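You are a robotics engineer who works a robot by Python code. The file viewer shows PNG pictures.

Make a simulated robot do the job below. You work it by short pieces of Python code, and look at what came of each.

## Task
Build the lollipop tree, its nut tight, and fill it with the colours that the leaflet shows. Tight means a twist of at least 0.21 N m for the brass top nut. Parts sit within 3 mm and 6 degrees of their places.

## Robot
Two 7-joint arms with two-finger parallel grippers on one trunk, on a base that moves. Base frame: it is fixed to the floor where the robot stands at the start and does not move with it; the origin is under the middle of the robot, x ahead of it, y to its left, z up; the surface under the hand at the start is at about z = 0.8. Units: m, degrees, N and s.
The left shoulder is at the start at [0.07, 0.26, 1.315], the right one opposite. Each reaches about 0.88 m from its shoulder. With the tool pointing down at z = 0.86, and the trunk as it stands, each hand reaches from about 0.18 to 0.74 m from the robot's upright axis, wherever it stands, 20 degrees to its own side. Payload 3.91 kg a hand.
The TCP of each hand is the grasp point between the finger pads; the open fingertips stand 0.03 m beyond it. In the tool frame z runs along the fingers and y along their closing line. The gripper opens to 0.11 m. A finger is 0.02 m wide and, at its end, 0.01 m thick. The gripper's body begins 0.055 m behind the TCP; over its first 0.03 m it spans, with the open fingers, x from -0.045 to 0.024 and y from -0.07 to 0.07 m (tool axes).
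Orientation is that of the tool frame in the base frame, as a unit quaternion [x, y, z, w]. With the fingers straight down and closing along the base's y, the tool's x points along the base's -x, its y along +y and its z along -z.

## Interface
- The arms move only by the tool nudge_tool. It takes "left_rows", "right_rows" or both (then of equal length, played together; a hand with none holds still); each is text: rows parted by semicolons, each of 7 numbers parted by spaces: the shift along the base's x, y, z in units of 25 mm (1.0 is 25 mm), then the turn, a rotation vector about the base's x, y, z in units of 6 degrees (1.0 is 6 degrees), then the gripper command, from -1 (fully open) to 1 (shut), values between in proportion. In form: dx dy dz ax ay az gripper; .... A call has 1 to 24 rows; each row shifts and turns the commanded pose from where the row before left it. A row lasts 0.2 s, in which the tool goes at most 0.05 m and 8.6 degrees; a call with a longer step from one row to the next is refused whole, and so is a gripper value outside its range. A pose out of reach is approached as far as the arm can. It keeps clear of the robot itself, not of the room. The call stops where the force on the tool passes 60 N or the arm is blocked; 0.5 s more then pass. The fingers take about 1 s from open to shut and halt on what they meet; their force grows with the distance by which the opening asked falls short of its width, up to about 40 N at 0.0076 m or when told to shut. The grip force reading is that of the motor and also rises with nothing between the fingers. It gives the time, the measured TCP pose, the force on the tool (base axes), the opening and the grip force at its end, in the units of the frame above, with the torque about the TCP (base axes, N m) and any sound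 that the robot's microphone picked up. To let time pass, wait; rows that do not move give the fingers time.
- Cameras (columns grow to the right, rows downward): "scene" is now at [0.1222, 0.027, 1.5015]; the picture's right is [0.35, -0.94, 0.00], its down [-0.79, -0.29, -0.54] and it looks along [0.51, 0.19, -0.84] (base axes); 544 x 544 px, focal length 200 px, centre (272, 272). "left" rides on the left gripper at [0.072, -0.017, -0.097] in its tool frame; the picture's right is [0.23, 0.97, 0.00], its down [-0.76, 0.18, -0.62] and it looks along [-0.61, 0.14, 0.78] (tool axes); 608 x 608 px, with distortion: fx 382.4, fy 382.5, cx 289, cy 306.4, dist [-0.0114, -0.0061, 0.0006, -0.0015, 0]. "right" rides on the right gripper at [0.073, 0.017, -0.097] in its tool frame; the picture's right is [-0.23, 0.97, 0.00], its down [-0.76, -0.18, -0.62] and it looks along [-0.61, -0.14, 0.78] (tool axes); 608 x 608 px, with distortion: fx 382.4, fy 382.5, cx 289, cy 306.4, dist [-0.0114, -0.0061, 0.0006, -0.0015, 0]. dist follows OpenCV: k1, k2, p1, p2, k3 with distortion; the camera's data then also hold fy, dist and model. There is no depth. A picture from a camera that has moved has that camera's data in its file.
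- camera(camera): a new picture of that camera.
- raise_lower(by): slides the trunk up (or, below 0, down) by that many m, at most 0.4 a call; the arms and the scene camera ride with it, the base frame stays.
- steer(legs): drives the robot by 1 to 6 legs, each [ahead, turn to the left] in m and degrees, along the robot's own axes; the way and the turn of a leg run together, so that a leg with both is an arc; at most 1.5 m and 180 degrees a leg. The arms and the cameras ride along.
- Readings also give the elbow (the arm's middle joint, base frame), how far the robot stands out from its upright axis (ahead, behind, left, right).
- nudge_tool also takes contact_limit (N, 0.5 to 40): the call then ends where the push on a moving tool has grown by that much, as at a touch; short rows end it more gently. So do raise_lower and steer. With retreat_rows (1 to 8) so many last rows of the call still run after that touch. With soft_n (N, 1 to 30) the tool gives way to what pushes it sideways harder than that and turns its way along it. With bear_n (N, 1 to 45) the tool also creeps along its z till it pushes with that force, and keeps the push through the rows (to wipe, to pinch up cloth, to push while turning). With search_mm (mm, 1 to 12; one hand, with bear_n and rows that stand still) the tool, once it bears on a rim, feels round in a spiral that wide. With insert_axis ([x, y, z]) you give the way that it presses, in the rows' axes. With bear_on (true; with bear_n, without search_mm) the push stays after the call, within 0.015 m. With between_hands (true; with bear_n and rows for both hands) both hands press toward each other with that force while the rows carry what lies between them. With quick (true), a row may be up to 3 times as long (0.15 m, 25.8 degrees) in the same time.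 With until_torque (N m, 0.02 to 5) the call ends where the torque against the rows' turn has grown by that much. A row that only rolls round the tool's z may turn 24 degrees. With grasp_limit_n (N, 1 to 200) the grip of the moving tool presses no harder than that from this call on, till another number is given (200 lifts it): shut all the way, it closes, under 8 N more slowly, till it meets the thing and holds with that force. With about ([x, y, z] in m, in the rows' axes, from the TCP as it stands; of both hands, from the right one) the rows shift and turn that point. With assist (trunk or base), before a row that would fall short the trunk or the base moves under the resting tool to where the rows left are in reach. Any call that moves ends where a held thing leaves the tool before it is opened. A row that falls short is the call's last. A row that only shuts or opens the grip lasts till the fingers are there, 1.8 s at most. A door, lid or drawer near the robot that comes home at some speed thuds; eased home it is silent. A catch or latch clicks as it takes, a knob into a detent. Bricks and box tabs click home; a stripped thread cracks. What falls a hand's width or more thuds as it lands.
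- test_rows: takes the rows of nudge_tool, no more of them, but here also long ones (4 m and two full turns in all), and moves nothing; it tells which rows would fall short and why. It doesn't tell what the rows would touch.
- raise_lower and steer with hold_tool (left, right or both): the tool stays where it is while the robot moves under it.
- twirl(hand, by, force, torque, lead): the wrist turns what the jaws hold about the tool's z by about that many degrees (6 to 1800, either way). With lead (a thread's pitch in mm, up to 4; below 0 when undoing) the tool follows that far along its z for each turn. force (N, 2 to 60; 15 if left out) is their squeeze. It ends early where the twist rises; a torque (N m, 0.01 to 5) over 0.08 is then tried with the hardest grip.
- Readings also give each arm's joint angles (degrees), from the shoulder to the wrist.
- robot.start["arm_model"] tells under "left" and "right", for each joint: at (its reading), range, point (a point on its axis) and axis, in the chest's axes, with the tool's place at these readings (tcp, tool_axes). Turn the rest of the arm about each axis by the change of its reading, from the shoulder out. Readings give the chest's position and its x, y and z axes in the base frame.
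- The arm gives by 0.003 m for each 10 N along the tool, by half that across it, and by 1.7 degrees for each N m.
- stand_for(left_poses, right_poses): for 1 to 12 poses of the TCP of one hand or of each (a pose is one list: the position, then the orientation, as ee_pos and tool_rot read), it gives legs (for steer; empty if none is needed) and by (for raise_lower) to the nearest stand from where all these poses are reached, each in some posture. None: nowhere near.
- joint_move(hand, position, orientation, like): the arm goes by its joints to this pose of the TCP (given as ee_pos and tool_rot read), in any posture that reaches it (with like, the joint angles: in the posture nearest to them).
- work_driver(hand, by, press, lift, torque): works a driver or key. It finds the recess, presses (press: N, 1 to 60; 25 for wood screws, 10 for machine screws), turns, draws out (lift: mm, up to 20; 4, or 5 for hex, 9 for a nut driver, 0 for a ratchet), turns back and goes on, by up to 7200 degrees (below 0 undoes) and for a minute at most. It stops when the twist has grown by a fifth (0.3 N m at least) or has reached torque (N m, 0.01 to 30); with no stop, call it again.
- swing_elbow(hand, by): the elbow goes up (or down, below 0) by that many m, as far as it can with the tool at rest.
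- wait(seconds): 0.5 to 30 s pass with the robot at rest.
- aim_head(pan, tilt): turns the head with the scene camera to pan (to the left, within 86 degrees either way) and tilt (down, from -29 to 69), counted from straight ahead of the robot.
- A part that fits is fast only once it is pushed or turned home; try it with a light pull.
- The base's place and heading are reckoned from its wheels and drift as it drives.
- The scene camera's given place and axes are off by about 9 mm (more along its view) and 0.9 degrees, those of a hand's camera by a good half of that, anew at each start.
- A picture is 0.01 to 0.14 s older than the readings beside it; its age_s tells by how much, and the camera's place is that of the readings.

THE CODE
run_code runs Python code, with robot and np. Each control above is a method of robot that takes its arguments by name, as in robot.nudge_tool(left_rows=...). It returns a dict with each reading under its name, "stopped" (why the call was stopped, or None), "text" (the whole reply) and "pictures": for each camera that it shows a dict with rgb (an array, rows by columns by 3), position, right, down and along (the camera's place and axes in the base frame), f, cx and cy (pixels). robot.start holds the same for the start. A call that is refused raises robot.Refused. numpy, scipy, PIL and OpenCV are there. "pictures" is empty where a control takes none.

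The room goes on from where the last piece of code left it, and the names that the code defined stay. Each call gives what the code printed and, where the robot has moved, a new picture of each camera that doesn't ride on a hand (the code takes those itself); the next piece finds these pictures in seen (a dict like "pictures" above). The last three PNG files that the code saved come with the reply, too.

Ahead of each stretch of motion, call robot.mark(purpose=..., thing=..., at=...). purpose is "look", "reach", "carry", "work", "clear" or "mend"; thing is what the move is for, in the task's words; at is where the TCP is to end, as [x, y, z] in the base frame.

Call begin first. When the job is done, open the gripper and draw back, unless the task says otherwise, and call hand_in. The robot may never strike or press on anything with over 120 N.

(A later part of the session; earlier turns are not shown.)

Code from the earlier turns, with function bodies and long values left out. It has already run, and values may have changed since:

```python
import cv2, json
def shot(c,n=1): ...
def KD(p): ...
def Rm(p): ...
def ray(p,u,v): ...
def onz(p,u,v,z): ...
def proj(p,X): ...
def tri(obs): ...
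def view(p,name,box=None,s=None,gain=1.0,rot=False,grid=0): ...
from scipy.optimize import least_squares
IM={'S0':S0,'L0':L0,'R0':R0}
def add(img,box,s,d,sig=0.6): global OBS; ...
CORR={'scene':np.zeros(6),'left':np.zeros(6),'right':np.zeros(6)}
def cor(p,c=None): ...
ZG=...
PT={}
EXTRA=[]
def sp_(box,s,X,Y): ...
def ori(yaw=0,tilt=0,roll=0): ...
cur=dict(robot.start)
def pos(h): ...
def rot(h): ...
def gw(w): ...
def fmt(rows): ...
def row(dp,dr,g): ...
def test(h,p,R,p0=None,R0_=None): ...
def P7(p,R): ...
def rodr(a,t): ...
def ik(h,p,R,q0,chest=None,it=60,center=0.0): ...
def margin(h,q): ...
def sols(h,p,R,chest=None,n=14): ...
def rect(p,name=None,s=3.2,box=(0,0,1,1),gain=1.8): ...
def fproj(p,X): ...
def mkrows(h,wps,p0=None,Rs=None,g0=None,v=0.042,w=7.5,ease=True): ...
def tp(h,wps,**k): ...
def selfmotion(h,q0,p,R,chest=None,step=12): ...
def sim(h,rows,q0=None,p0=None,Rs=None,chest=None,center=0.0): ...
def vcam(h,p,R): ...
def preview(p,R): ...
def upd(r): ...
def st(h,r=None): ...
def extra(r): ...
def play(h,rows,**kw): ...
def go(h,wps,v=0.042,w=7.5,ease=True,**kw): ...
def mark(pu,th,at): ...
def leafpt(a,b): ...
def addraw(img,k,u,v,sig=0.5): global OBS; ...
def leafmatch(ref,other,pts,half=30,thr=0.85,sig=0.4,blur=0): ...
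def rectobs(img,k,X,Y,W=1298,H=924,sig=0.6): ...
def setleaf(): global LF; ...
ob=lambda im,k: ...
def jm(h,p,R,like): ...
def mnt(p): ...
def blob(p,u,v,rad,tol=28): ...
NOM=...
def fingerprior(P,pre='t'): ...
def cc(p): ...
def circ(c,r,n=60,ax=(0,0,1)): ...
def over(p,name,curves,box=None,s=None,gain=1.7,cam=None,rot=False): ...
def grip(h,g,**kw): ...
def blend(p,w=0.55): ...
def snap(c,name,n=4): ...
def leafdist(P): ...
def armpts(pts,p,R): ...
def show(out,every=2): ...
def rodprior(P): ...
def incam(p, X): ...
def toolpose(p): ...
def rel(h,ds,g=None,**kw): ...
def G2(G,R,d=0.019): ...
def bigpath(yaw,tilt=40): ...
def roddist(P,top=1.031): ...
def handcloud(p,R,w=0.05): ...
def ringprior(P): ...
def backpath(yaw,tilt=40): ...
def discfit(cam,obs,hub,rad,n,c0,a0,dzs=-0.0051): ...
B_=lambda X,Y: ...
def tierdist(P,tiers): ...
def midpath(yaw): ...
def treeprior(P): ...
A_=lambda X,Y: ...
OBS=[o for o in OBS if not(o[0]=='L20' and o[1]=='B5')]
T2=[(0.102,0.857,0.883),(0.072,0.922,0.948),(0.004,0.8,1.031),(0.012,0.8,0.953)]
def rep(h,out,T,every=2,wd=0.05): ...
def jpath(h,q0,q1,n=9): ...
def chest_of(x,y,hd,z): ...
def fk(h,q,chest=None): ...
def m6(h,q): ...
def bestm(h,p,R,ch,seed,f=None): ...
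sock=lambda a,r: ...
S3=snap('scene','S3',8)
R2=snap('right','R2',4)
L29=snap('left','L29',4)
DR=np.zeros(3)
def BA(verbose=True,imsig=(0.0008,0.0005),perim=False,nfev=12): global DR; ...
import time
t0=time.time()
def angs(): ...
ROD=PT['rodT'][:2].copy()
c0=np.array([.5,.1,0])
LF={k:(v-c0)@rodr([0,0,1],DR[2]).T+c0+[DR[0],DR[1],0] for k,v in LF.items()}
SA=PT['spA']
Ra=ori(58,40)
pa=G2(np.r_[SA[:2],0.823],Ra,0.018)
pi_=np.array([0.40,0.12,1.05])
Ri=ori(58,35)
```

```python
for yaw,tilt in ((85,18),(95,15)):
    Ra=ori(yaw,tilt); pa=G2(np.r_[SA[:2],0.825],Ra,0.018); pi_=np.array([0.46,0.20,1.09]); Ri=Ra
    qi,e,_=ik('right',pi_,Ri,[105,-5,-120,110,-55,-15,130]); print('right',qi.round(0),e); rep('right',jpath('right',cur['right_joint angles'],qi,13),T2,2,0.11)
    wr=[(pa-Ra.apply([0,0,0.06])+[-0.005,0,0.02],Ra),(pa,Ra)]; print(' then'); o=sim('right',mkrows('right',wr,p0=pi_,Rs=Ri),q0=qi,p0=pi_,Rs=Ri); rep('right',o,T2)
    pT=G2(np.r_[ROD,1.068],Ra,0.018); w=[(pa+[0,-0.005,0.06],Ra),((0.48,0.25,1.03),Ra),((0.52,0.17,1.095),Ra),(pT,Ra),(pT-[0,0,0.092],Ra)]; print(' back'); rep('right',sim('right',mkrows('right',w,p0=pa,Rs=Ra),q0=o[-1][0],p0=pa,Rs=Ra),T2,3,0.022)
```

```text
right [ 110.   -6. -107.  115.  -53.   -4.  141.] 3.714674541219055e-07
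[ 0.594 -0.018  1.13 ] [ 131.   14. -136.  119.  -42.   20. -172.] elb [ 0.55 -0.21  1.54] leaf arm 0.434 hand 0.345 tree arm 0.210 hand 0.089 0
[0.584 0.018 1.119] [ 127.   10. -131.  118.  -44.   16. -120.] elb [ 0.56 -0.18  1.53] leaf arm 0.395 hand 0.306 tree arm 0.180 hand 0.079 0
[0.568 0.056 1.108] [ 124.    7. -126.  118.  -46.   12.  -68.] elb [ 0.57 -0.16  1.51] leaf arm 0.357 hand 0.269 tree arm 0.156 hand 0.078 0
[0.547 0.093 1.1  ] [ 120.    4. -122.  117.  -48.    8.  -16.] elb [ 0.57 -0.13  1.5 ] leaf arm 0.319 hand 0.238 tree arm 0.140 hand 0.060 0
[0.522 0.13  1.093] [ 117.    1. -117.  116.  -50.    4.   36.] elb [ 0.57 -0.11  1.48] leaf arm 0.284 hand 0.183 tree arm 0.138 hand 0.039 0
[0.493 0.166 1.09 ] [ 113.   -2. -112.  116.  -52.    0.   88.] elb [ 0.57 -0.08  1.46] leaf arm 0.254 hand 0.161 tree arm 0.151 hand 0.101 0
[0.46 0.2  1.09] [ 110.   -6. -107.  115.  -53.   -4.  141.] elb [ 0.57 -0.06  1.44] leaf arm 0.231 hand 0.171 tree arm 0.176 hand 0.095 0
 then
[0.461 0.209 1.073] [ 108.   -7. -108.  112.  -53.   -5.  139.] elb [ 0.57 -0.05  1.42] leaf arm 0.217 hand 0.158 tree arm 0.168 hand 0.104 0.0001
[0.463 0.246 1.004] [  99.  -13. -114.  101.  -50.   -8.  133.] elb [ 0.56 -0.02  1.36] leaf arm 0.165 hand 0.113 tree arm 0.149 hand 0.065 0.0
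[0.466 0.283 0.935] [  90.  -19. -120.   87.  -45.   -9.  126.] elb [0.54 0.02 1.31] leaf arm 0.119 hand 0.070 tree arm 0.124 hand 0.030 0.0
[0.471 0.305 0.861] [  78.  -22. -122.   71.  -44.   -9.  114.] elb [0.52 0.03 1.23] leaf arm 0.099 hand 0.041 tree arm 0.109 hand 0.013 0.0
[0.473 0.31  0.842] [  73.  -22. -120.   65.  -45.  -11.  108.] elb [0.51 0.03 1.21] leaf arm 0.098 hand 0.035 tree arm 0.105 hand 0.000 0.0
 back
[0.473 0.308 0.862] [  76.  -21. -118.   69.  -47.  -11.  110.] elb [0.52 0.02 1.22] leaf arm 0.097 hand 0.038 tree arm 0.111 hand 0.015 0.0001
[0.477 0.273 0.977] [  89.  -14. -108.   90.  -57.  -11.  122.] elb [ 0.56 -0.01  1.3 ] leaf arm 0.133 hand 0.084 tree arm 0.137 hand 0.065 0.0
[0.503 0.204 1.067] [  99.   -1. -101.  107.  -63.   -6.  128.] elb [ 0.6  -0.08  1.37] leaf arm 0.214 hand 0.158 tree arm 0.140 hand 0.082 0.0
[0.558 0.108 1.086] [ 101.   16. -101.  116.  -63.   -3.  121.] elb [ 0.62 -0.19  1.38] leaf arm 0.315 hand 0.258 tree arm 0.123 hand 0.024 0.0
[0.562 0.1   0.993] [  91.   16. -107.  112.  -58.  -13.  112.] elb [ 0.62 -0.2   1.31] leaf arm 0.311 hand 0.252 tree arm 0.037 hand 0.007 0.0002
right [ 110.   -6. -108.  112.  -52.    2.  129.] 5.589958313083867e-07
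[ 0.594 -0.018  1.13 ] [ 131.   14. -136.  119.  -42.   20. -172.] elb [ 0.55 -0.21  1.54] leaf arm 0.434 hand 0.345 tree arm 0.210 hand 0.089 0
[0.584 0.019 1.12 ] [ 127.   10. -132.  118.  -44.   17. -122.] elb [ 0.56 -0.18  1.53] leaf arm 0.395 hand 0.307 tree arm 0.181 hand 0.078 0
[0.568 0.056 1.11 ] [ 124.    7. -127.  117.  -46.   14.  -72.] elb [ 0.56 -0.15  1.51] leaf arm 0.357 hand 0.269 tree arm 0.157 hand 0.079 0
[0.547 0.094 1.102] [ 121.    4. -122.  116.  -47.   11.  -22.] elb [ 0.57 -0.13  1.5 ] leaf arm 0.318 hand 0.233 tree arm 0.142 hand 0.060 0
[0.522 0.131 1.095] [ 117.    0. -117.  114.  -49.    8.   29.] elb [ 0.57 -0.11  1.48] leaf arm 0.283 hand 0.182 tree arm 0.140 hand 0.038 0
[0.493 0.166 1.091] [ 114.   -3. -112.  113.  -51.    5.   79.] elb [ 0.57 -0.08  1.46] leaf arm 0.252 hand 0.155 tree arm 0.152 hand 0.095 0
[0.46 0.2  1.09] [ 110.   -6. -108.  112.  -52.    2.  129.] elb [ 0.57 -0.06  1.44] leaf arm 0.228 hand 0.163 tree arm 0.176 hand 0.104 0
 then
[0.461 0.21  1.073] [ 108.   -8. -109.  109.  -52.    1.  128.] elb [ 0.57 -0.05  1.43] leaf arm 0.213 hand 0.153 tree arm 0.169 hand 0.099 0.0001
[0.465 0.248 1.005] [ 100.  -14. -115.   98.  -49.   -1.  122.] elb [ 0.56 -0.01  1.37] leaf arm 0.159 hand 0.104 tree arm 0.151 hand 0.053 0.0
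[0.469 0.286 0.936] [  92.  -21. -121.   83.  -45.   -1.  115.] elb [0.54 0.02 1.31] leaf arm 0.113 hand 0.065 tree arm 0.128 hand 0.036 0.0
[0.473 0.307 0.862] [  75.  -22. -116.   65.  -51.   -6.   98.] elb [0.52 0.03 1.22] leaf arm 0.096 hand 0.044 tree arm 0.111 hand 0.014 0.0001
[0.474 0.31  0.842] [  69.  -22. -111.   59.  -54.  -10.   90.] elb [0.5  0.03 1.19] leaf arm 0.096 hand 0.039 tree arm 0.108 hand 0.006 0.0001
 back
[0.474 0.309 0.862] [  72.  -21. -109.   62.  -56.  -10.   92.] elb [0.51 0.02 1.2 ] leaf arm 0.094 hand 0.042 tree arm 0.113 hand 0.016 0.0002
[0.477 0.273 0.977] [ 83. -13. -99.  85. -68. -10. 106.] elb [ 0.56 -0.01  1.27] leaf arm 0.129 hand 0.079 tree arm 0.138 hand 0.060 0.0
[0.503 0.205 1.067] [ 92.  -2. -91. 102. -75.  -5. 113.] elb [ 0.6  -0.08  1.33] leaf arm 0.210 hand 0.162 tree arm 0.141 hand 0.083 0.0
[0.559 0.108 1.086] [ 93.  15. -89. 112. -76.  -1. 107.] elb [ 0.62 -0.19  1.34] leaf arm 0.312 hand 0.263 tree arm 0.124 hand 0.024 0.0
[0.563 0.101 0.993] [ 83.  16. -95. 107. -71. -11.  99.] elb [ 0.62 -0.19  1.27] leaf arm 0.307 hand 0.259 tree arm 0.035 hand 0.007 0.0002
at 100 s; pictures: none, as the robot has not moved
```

```python
_sph=np.array([v for v in np.random.default_rng(1).normal(size=(60,3))]); _sph/=np.linalg.norm(_sph,axis=1)[:,None]
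def handcloud(p,R,w=0.05,h='right'):
    pts=[[x,y,z] for x in np.linspace(-.045,.024,5) for y in np.linspace(-.07,.07,11) for z in(-.055,-.085,-.11)]+[[x,s*(w/2+d),z] for x in(-.01,0,.01) for s in(1,-1) for z in np.linspace(-.05,.03,9) for d in(0,0.01 if z>0.015 else 0.016)]
    cam=NOM[h][0]-0.012*NOM[h][1][:,2]+0.033*_sph
    return p+R.apply(np.vstack([pts,cam]))
Ra=ori(72,20); pa=G2(np.r_[SA[:2],0.825],Ra,0.018); pi_=np.array([0.45,0.20,1.095]); Ri=ori(75,18)
qi,e,_=ik('right',pi_,Ri,[106,-5,-102,115,-60,-10,148]); print('right',qi.round(0),e); jp=jpath('right',cur['right_joint angles'],qi,25); rep('right',jp,T2,6,0.11)
mc=min(tierdist(handcloud(x[3],x[4],0.11),T2).min() for x in jp); print('min tree',mc)
wr=[(pa-Ra.apply([0,0,0.06])+[-0.005,0,0.02],Ra),(pa,Ra)]; print(' then'); o=sim('right',mkrows('right',wr,p0=pi_,Rs=Ri),q0=qi,p0=pi_,Rs=Ri); rep('right',o,T2)
if e<1e-3 and mc>0.03 and max(x[1] for x in o)<1e-3:
    mark('reach','spacer',pa); jm('right',pi_,Ri,qi)
    R3=snap('right','R3',4); view(R3,'a.png',(0,0,608,400),2,1.6,grid=20)
```

```text
right [ 107.   -7. -101.  116.  -62.   -7.  154.] 8.505270978853962e-06
[ 0.594 -0.018  1.13 ] [ 131.   14. -136.  119.  -42.   20. -172.] elb [ 0.55 -0.21  1.54] leaf arm 0.434 hand 0.345 tree arm 0.210 hand 0.091 0
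[0.574 0.037 1.112] [ 125.    8. -128.  118.  -47.   13.  -91.] elb [ 0.56 -0.16  1.52] leaf arm 0.374 hand 0.283 tree arm 0.165 hand 0.081 0
[0.542 0.093 1.099] [ 119.    3. -119.  118.  -52.    7.   -9.] elb [ 0.57 -0.12  1.49] leaf arm 0.316 hand 0.236 tree arm 0.140 hand 0.060 0
[0.5   0.149 1.092] [ 113.   -2. -110.  117.  -57.   -0.   72.] elb [ 0.57 -0.09  1.46] leaf arm 0.267 hand 0.171 tree arm 0.148 hand 0.076 0
[0.45  0.2   1.095] [ 107.   -7. -101.  116.  -62.   -7.  154.] elb [ 0.57 -0.05  1.42] leaf arm 0.236 hand 0.177 tree arm 0.188 hand 0.094 0
min tree 0.04405031378387395
 then
[0.451 0.209 1.077] [ 105.   -9. -103.  114.  -62.   -9.  153.] elb [ 0.57 -0.04  1.41] leaf arm 0.222 hand 0.160 tree arm 0.179 hand 0.110 0.0001
[0.455 0.245 1.007] [  96.  -14. -110.  103.  -58.  -14.  146.] elb [ 0.56 -0.01  1.35] leaf arm 0.170 hand 0.109 tree arm 0.155 hand 0.082 0.0
[0.459 0.281 0.936] [  88.  -19. -116.   89.  -52.  -17.  139.] elb [0.54 0.02 1.29] leaf arm 0.123 hand 0.065 tree arm 0.128 hand 0.062 0.0
[0.469 0.304 0.861] [  77.  -22. -121.   73.  -46.  -17.  128.] elb [0.52 0.03 1.23] leaf arm 0.098 hand 0.033 tree arm 0.110 hand 0.047 0.0
[0.472 0.309 0.842] [  73.  -22. -120.   68.  -46.  -18.  122.] elb [0.51 0.03 1.2 ] leaf arm 0.097 hand 0.023 tree arm 0.107 hand 0.046 0.0
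right t 106.8 p [0.4499 0.2009 1.0944] z [ 0.076  0.295 -0.953] y [-0.966  0.259  0.004] F [-0.5, -1.1, 0.9] T [-0.02, 0.03, 0.0] w 0.11 ff 0.0 q [105.5, -6.9, -99.6, 116.0, -64.9, -6.9, 153.2] elb [0.576, -0.051, 1.4139] STOP: None
at 107 s; pictures: scene, a.png
```

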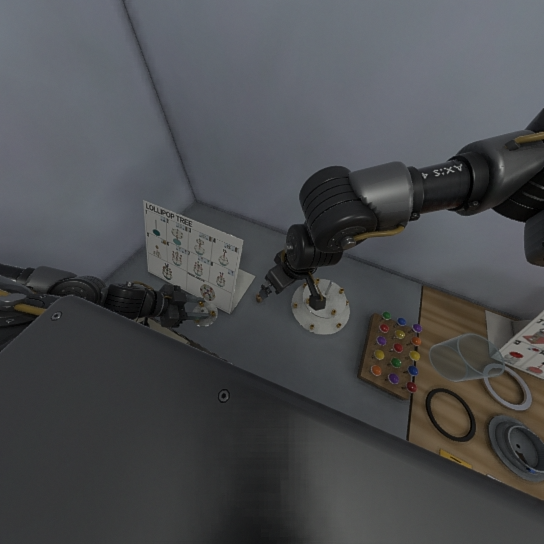

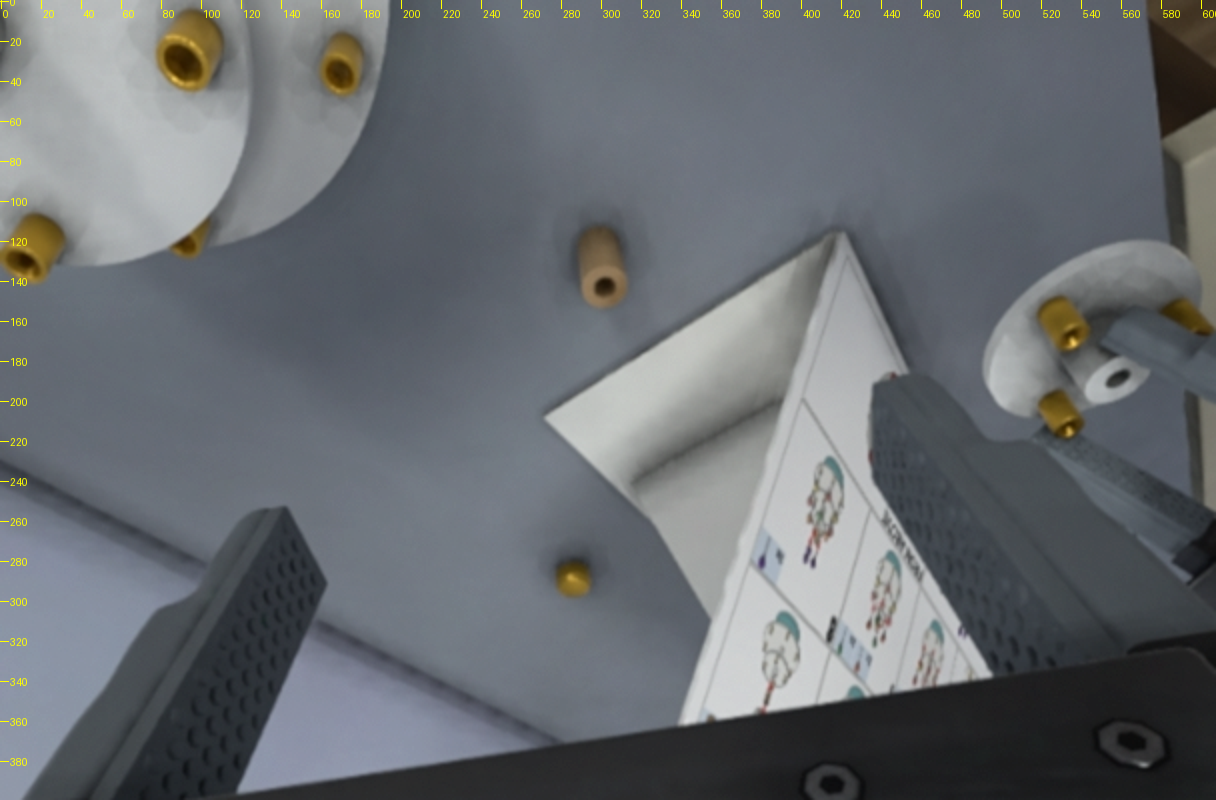

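```python
add('R3',(0,0),2,{'spA':(604,286),'M1':(184,62),'B2':(340,75),'M0':(24,263),'foot':(544,418),'fcBR':(849,259),'nutT':(575,583)},0.6)
BA(['spA','nutT','rodT']); SA=PT['spA']
Ra=ori(74,24); pa=G2(np.r_[SA[:2],0.825],Ra,0.018)
wr=[(pa-Ra.apply([0,0,0.055])+[-0.003,0,0.012],Ra,gw(0.05)),(pa,Ra)]; t=tp('right',wr); print(t); rep('right',sim('right',mkrows('right',wr)),T2)
if 'every' in t[1]:
    go('right',wr[:1],v=0.038); R4=snap('right','R4',4); over(R4,'a.png',[circ(SA,.011),circ(SA-[0,0,.034],.011)],(200,60,400,300),5)
```

```text
scene [ 1.24 -0.04 -0.6 ] [  0.7  -2.8 -12.5] sd [0.13 0.12 0.07] [1.8 1.8 1. ]
left [-0.65 -0.25  0.03] [ -7.4  -1.9 -12.7] sd [0.05 0.05 0.04] [0.3 0.6 0.4]
right [ 0.31 -0.03 -0.24] [ 1.4  3.5 -1.2] sd [0.09 0.1  0.07] [0.5 0.6 0.7]
drift [-0.2  0.6] 0.06 rms 0.25 [('L6', 'm1', array([1.2, 0.7])), ('R0', 'blkFL', array([1.5, 0.5])), ('R0', 'rodB', array([-0.9, -0.9])), ('R3', 'fcBR', array([-0.3, -1.3])), ('R3', 'nutT', array([-0.3,  2.5]))]
spA [0.4738 0.3152 0.8345] [0.6 0.5 0.7]
nutT [0.6079 0.5413 0.8191] [0.8 1.9 0.9]
rodT [0.563  0.1057 1.0309] [0.5 0.5 0.6]
(8, 'every row is in reach')
[0.451 0.209 1.076] [ 103.   -8. -101.  114.  -64.   -9.  151.] elb [ 0.57 -0.04  1.4 ] leaf arm 0.221 hand 0.160 tree arm 0.179 hand 0.109 0.0001
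[0.456 0.241 1.005] [  94.  -12. -108.  104.  -58.  -18.  144.] elb [ 0.57 -0.02  1.34] leaf arm 0.175 hand 0.112 tree arm 0.150 hand 0.079 0.0
[0.461 0.273 0.933] [  85.  -15. -115.   92.  -50.  -23.  134.] elb [ 0.55 -0.    1.28] leaf arm 0.133 hand 0.072 tree arm 0.118 hand 0.052 0.0
[0.469 0.302 0.86 ] [  76.  -19. -121.   77.  -41.  -21.  124.] elb [0.53 0.01 1.22] leaf arm 0.105 hand 0.041 tree arm 0.104 hand 0.042 0.0
[0.472 0.308 0.841] [  74.  -20. -123.   72.  -39.  -20.  121.] elb [0.52 0.02 1.21] leaf arm 0.102 hand 0.031 tree arm 0.101 hand 0.042 0.0
right t 108.7 p [0.462  0.2858 0.9041] z [ 0.12   0.395 -0.911] y [-0.962  0.273 -0.009] F [-0.3, -0.1, 0.1] T [0.02, 0.01, -0.01] w 0.0497 ff 0.1 q [79.6, -15.4, -114.1, 87.3, -49.4, -25.6, 128.2] elb [0.5492, -0.0055, 1.2397] STOP: None
  >> right joints allow a turn about the tool's z of: [80.0, -310.0]
at 109 s; pictures: scene, a.png
```

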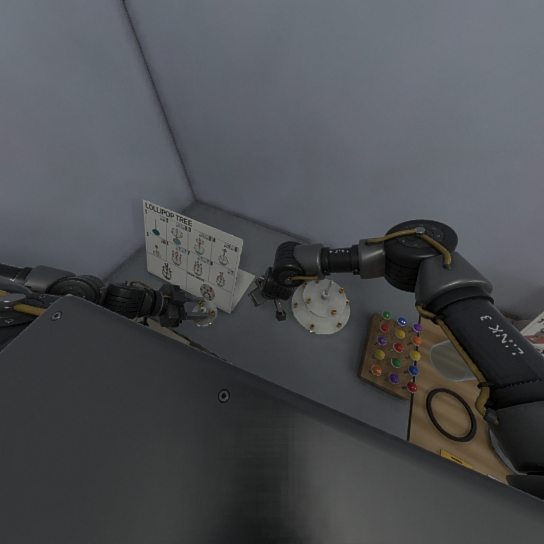

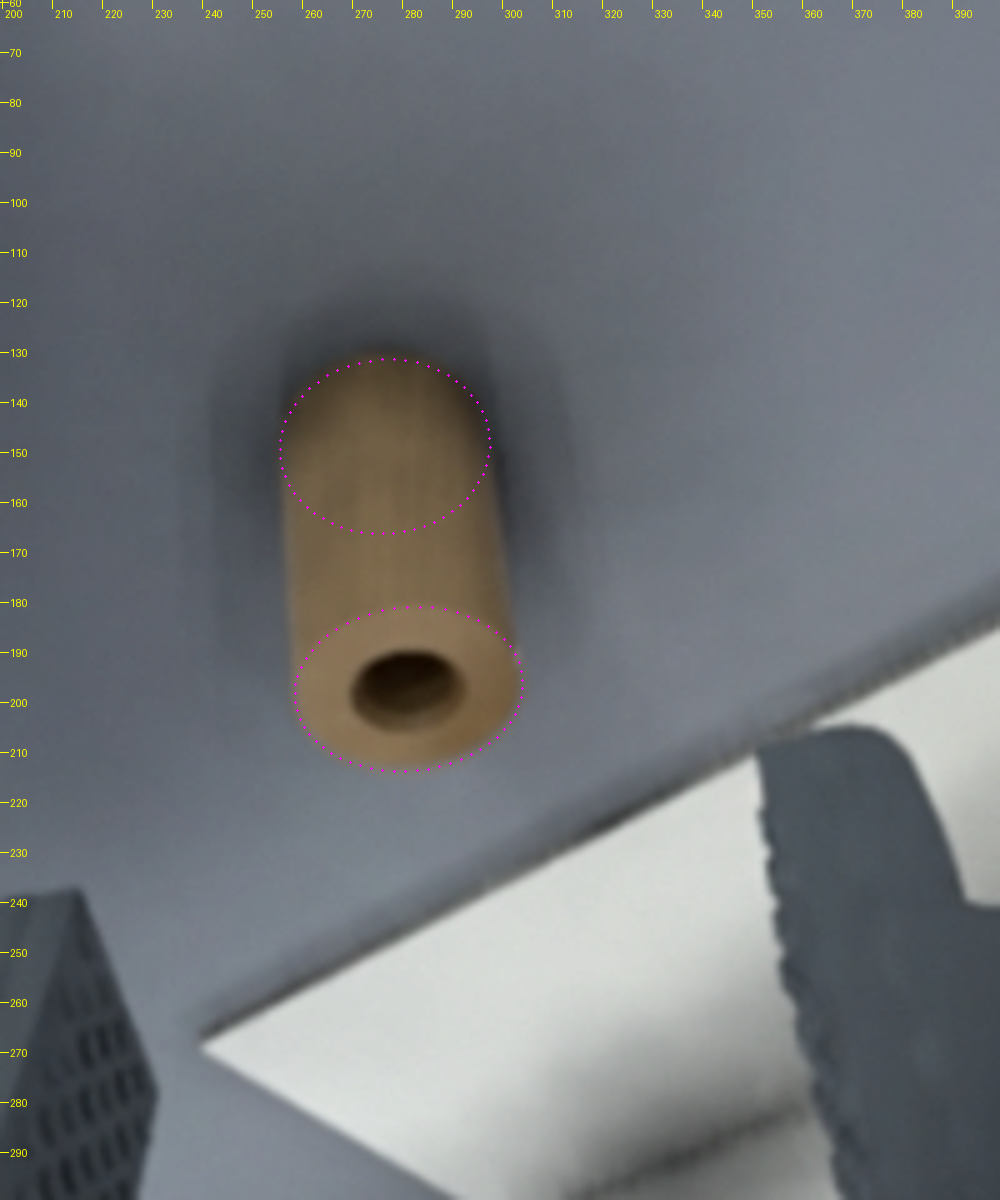

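```python
add('R4',(200,60),5,{'spA':(408,691),'foot':(200,1047)},0.4)
go('right',[(pa,Ra,gw(0.042))],v=0.022); R5=snap('right','R5',3)
grip('right',1,grasp_limit_n=25)
pT=G2(np.r_[ROD,1.0309+0.025+0.013],Ra,0.018); w=[(pa+[0,-0.005,0.06],Ra),((0.48,0.25,1.03),Ra),((0.52,0.17,1.095),Ra),(pT,Ra)]
t=tp('right',w); print(t); o=sim('right',mkrows('right',w)); mc=min(tierdist(handcloud(x[3],x[4],0.022),T2).min() for x in o); print(mc)
if 'every' in t[1] and mc>0.015 and 0.018<cur['right_grip_width']<0.024:
    mark('carry','spacer',G2(np.r_[ROD,0.976],Ra,0.018)); go('right',w,v=0.038)
    R6=snap('right','R6',4); view(R5,'a.png',(220,150,360,330),7,1.8,grid=10); view(R6,'b.png',(120,0,480,340),4,1.6,grid=10)
```

```text
right t 110.4 p [0.4735 0.3082 0.8415] z [ 0.108  0.39  -0.914] y [-0.962  0.274  0.004] F [0.4, -0.4, -0.4] T [0.02, 0.0, 0.01] w 0.0421 ff 0.0 q [69.3, -17.4, -114.4, 71.5, -44.4, -24.4, 114.3] elb [0.5228, 0.0015, 1.1819] STOP: None
  >> right joints allow a turn about the tool's z of: [110.0, -300.0]
right t 111.8 p [0.4735 0.3083 0.841 ] z [ 0.109  0.389 -0.915] y [-0.962  0.274  0.002] F [-0.7, -0.2, 0.3] T [0.0, 0.03, 0.03] w 0.0209 ff 22.4 q [69.2, -17.4, -114.4, 71.3, -44.5, -24.3, 114.2] elb [0.5228, 0.0015, 1.1819] STOP: None
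  >> right joints allow a turn about the tool's z of: [110.0, -300.0]
(11, 'every row is in reach')
0.02416173737824266
right t 114.7 p [0.5582 0.1007 1.0853] z [ 0.11   0.391 -0.914] y [-0.961  0.277  0.003] F [0.2, -0.1, -0.2] T [0.04, 0.02, 0.02] w 0.0209 ff 22.3 q [94.5, 19.8, -92.5, 122.0, -69.1, -13.1, 131.8] elb [0.6233, -0.2166, 1.3429] STOP: None
  >> right joints allow a turn about the tool's z of: [40.0, -300.0]
at 115 s; pictures: scene, a.png, b.png
```

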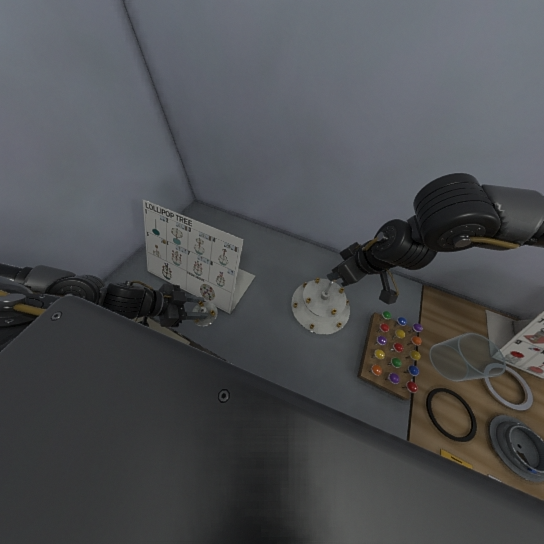

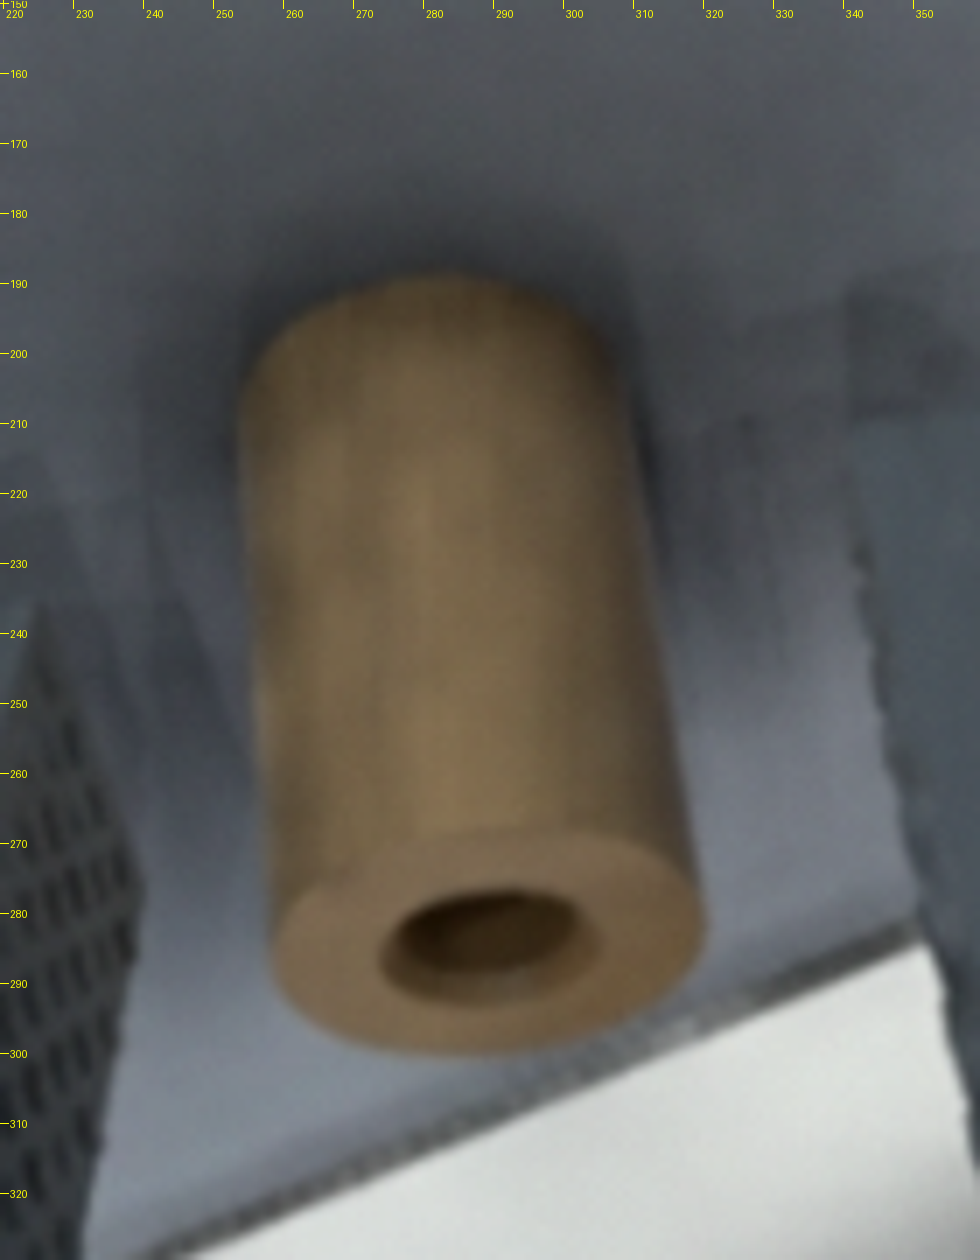

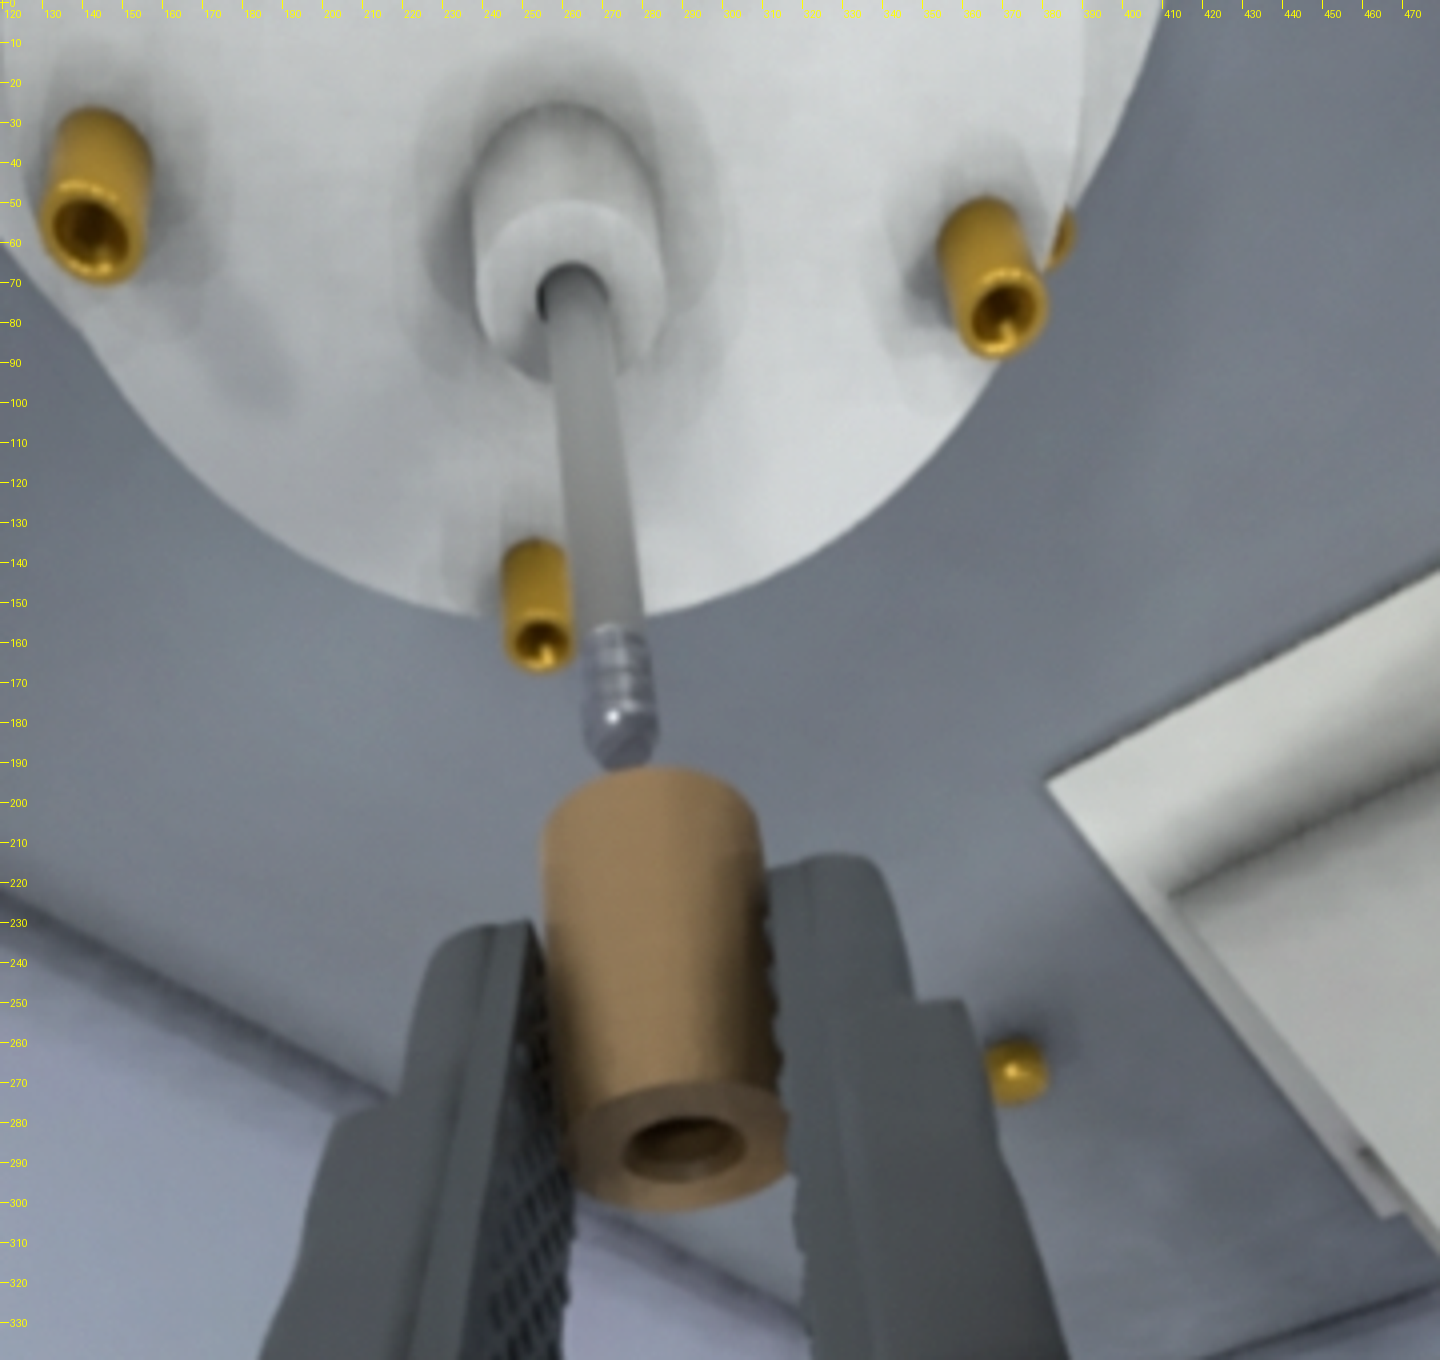

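```python
add('R5',(220,150),7,{'spA':(492,948)},0.4)
add('R6',(120,0),4,{'M3':(91,233),'M1':(1003,312),'M0':(541,644),'rodX2':(572,297),'rodT':(622,748),'foot':(1044,784)},0.5)
BA(['spA','rodT'],perim=True)
sT=incam(R5,PT['spA']); up=toolpose(R5)[1].inv().apply([0,0,1]); print(sT)
tr=cor(IM['TR']); u,v=sp_((120,0),4,685,1149); dv=ray(tr,u,v); sT2=tr['position']+dv*((sT-tr['position'])@dv); print(sT2)
pp,RR=toolpose(R6); bot=pp+RR.apply(sT2-0.034*up); d=PT['rodT']-bot; print('d',d)
over(R6,'a.png',[circ(sT2,.011,ax=up),circ(sT2-0.034*up,.011,ax=up),incam(R6,PT['rodT'])],(220,150,360,330),7,cam=tr)
if np.hypot(*d[:2])<0.004:
    r=rel('right',[(d[0],d[1],-0.004),(0,0,-0.006),(0,0,-0.016),(0,0,-0.02)],contact_limit=5)
```

```text
scene [ 1.24 -0.03 -0.58] [  0.7  -2.8 -12.4] sd [0.13 0.12 0.07] [1.8 1.8 1. ]
left [-0.65 -0.25  0.04] [ -7.5  -1.8 -12.7] sd [0.05 0.05 0.04] [0.3 0.6 0.4]
right [ 0.32 -0.02 -0.2 ] [ 1.3  3.6 -1.5] sd [0.08 0.08 0.06] [0.4 0.5 0.6]
drift [-0.3  0.6] 0.05 rms 0.26 [('L6', 'm1', array([1.2, 0.8])), ('R0', 'blkFL', array([1.5, 0.5])), ('R0', 'rodB', array([-1., -1.])), ('R3', 'fcBR', array([-0.3, -1.4])), ('R3', 'nutT', array([-0.3,  2.5]))]
L29 own [-0.2  0.5 -0.7] [-0.    0.01 -0.03]
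R2 own [ 0.1 -0.2 -0.2] [ 0.02 -0.01  0.  ]
R3 own [-0.1 -0.  -0. ] [-0.   -0.   -0.01]
R4 own [0.1 0.2 0.2] [-0.01  0.    0.  ]
R5 own [-0.6 -0.1 -0.5] [0.01 0.01 0.  ]
R6 own [ 0.5 -0.6  0.3] [ 0.   -0.01  0.01]
S3 own [0.3 0.1 0.1] [ 0.03  0.01 -0.  ]
spA [0.4738 0.3151 0.8346] [0.4 0.5 0.6]
rodT [0.5627 0.1058 1.031 ] [0.5 0.5 0.6]
[-0.0041  0.0003  0.0089]
[-0.0047  0.0005  0.0085]
d [ 0.002  -0.0009 -0.0143]
right t 117.0 p [0.561  0.0987 1.0392] z [ 0.11   0.391 -0.914] y [-0.961  0.277  0.003] F [0.3, -0.4, 0.0] T [0.02, -0.01, 0.03] w 0.0209 ff 22.0 q [89.3, 20.0, -96.0, 119.7, -65.8, -18.8, 127.0] elb [0.6248, -0.2179, 1.3077] STOP: None
  >> right joints allow a turn about the tool's z of: [40.0, -300.0]
at 117 s; pictures: scene, a.png
```

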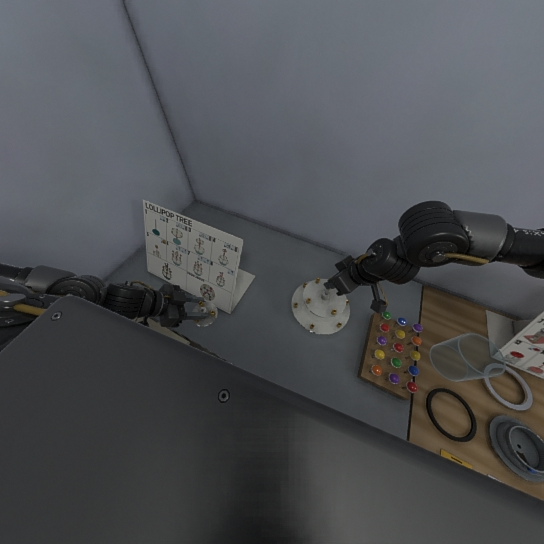

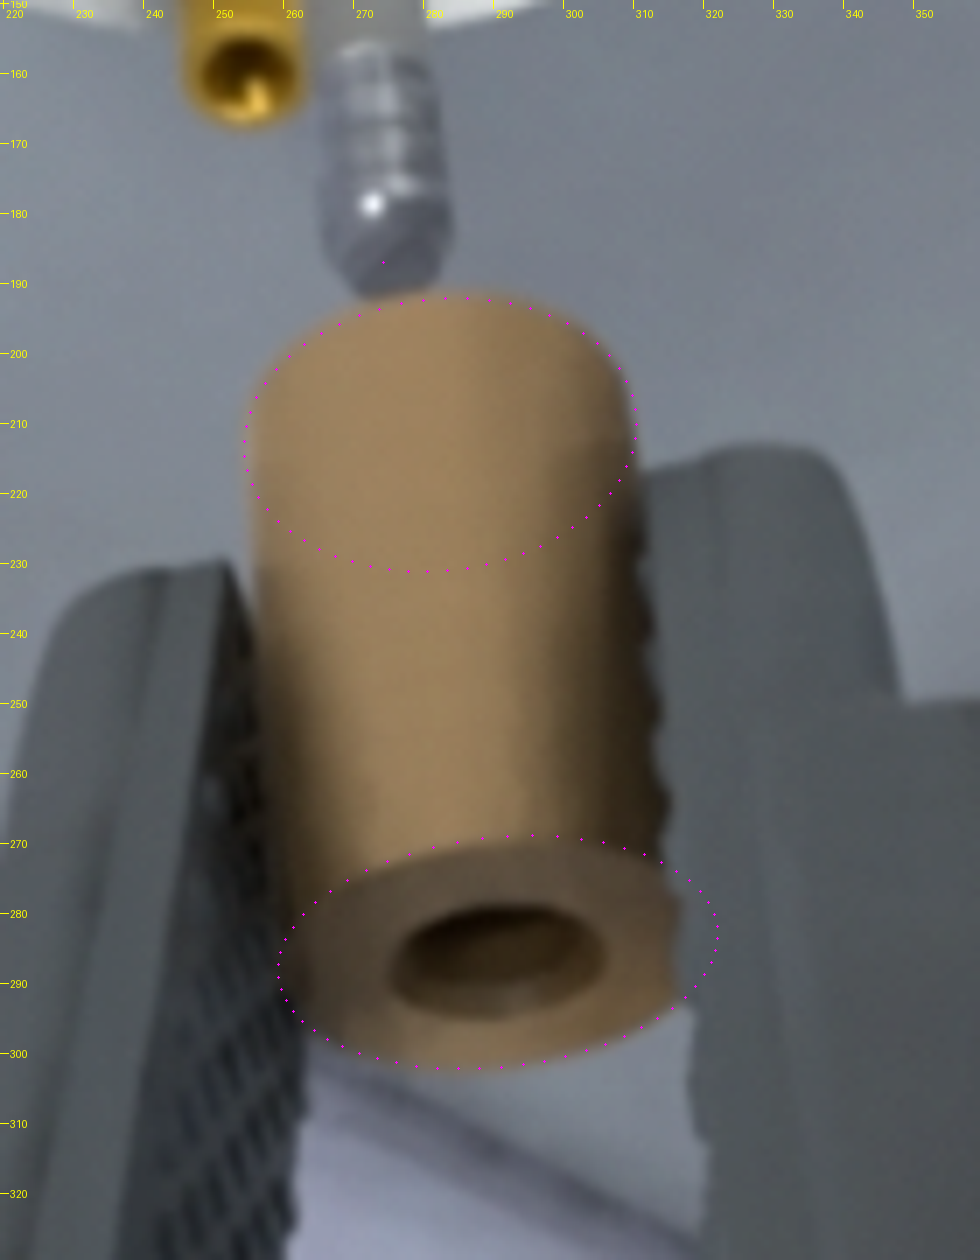

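```python
r=rel('right',[(0,0,-0.008),(0,0,-0.016),(0,0,-0.014)])
r=rel('right',[(0,0,-0.008),(0,0,-0.009)],contact_limit=5)
R7=snap('right','R7',2); view(R7,'a.png',(60,0,540,380),3,1.6,grid=20)
pp,RR=toolpose(R7); top=pp+RR.apply(sT2); print('spacer top',top)
T3=[(0.102,0.857,0.883),(0.072,0.921,0.947),(0.004,0.8,1.031),(0.012,0.8,0.987)]
if abs(top[2]-0.986)<0.004:
    w=[(pos('right')-rot('right').apply([0,0,0.075]),None),((0.575,-0.02,1.075),ori(72,12),gw(0.042)),((0.60,-0.125,1.03),ori(69,0))]
    print(tp('right',w)); rep('right',sim('right',mkrows('right',w)),T3)
    mark('clear','spacer',w[-1][0]); grip('right',gw(0.044)); go('right',w)
    R8=snap('right','R8',4); view(R8,'b.png',(0,0,608,400),2,1.6,grid=20)
```

```text
right t 118.0 p [0.5626 0.0978 1.002 ] z [ 0.11   0.391 -0.914] y [-0.961  0.277  0.003] F [-0.3, -0.5, -0.2] T [0.01, 0.01, 0.0] w 0.0209 ff 22.0 q [84.4, 20.0, -97.7, 117.1, -63.4, -23.0, 122.5] elb [0.6238, -0.2209, 1.2766] STOP: None
  >> right joints allow a turn about the tool's z of: [50.0, -300.0]
right t 119.3 p [0.5612 0.0993 0.9925] z [ 0.111  0.392 -0.913] y [-0.961  0.277  0.002] F [0.0, 0.8, 0.7] T [0.0, 0.03, 0.02] w 0.0209 ff 22.3 q [83.2, 20.1, -97.9, 116.5, -62.9, -23.9, 121.2] elb [0.6223, -0.2227, 1.2689] STOP: stopped in row 2 (right hand): the force on the tool changed by as much as was asked; the commanded pose now lies on the row's line, as far along as the tool got
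  >> right joints allow a turn about the tool's z of: [50.0, -300.0] | stopped in row 2 (right hand): the force on the tool changed by as much as was asked; the commanded pose now lies on the row's line, as far along as the tool got
spacer top [0.563  0.1064 0.9864]
(8, 'every row is in reach')
[0.559 0.091 1.011] [ 85.  21. -97. 119. -65. -23. 124.] elb [ 0.63 -0.23  1.28] leaf arm 0.324 hand 0.257 tree arm 0.059 hand 0.013 0.0002
[0.559 0.044 1.065] [ 94.  26. -95. 127. -70. -13. 131.] elb [ 0.62 -0.26  1.34] leaf arm 0.373 hand 0.307 tree arm 0.129 hand 0.039 0.0
[ 0.578 -0.033  1.069] [ 97.  33. -97. 128. -76.  -3. 128.] elb [ 0.61 -0.31  1.36] leaf arm 0.441 hand 0.370 tree arm 0.182 hand 0.104 0.0
[ 0.596 -0.107  1.038] [  96.   39. -102.  125.  -79.   -2.  120.] elb [ 0.6  -0.35  1.34] leaf arm 0.503 hand 0.430 tree arm 0.216 hand 0.133 0.0
[ 0.6   -0.125  1.03 ] [  95.   41. -103.  123.  -80.   -2.  118.] elb [ 0.6  -0.36  1.34] leaf arm 0.519 hand 0.445 tree arm 0.222 hand 0.147 0.0002
right t 120.0 p [0.561  0.0994 0.9924] z [ 0.111  0.392 -0.913] y [-0.961  0.277  0.002] F [0.5, 0.4, -0.6] T [0.0, 0.04, -0.02] w 0.0438 ff 0.0 q [83.2, 20.1, -97.9, 116.4, -62.9, -23.9, 121.2] elb [0.6223, -0.2227, 1.2689] STOP: None
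  >> right joints allow a turn about the tool's z of: [50.0, -300.0]
right t 122.1 p [ 0.6005 -0.128   1.0309] z [-0.002  0.006 -1.   ] y [-0.931  0.364  0.004] F [0.0, 0.0, -0.3] T [-0.01, 0.0, 0.04] w 0.0419 ff 0.0 q [103.3, 39.4, -115.4, 123.3, -70.1, -0.3, 118.0] elb [0.5975, -0.3497, 1.3772] STOP: None
  >> right joints allow a turn about the tool's z of: [50.0, -290.0]
at 122 s; pictures: scene, a.png, b.png
```

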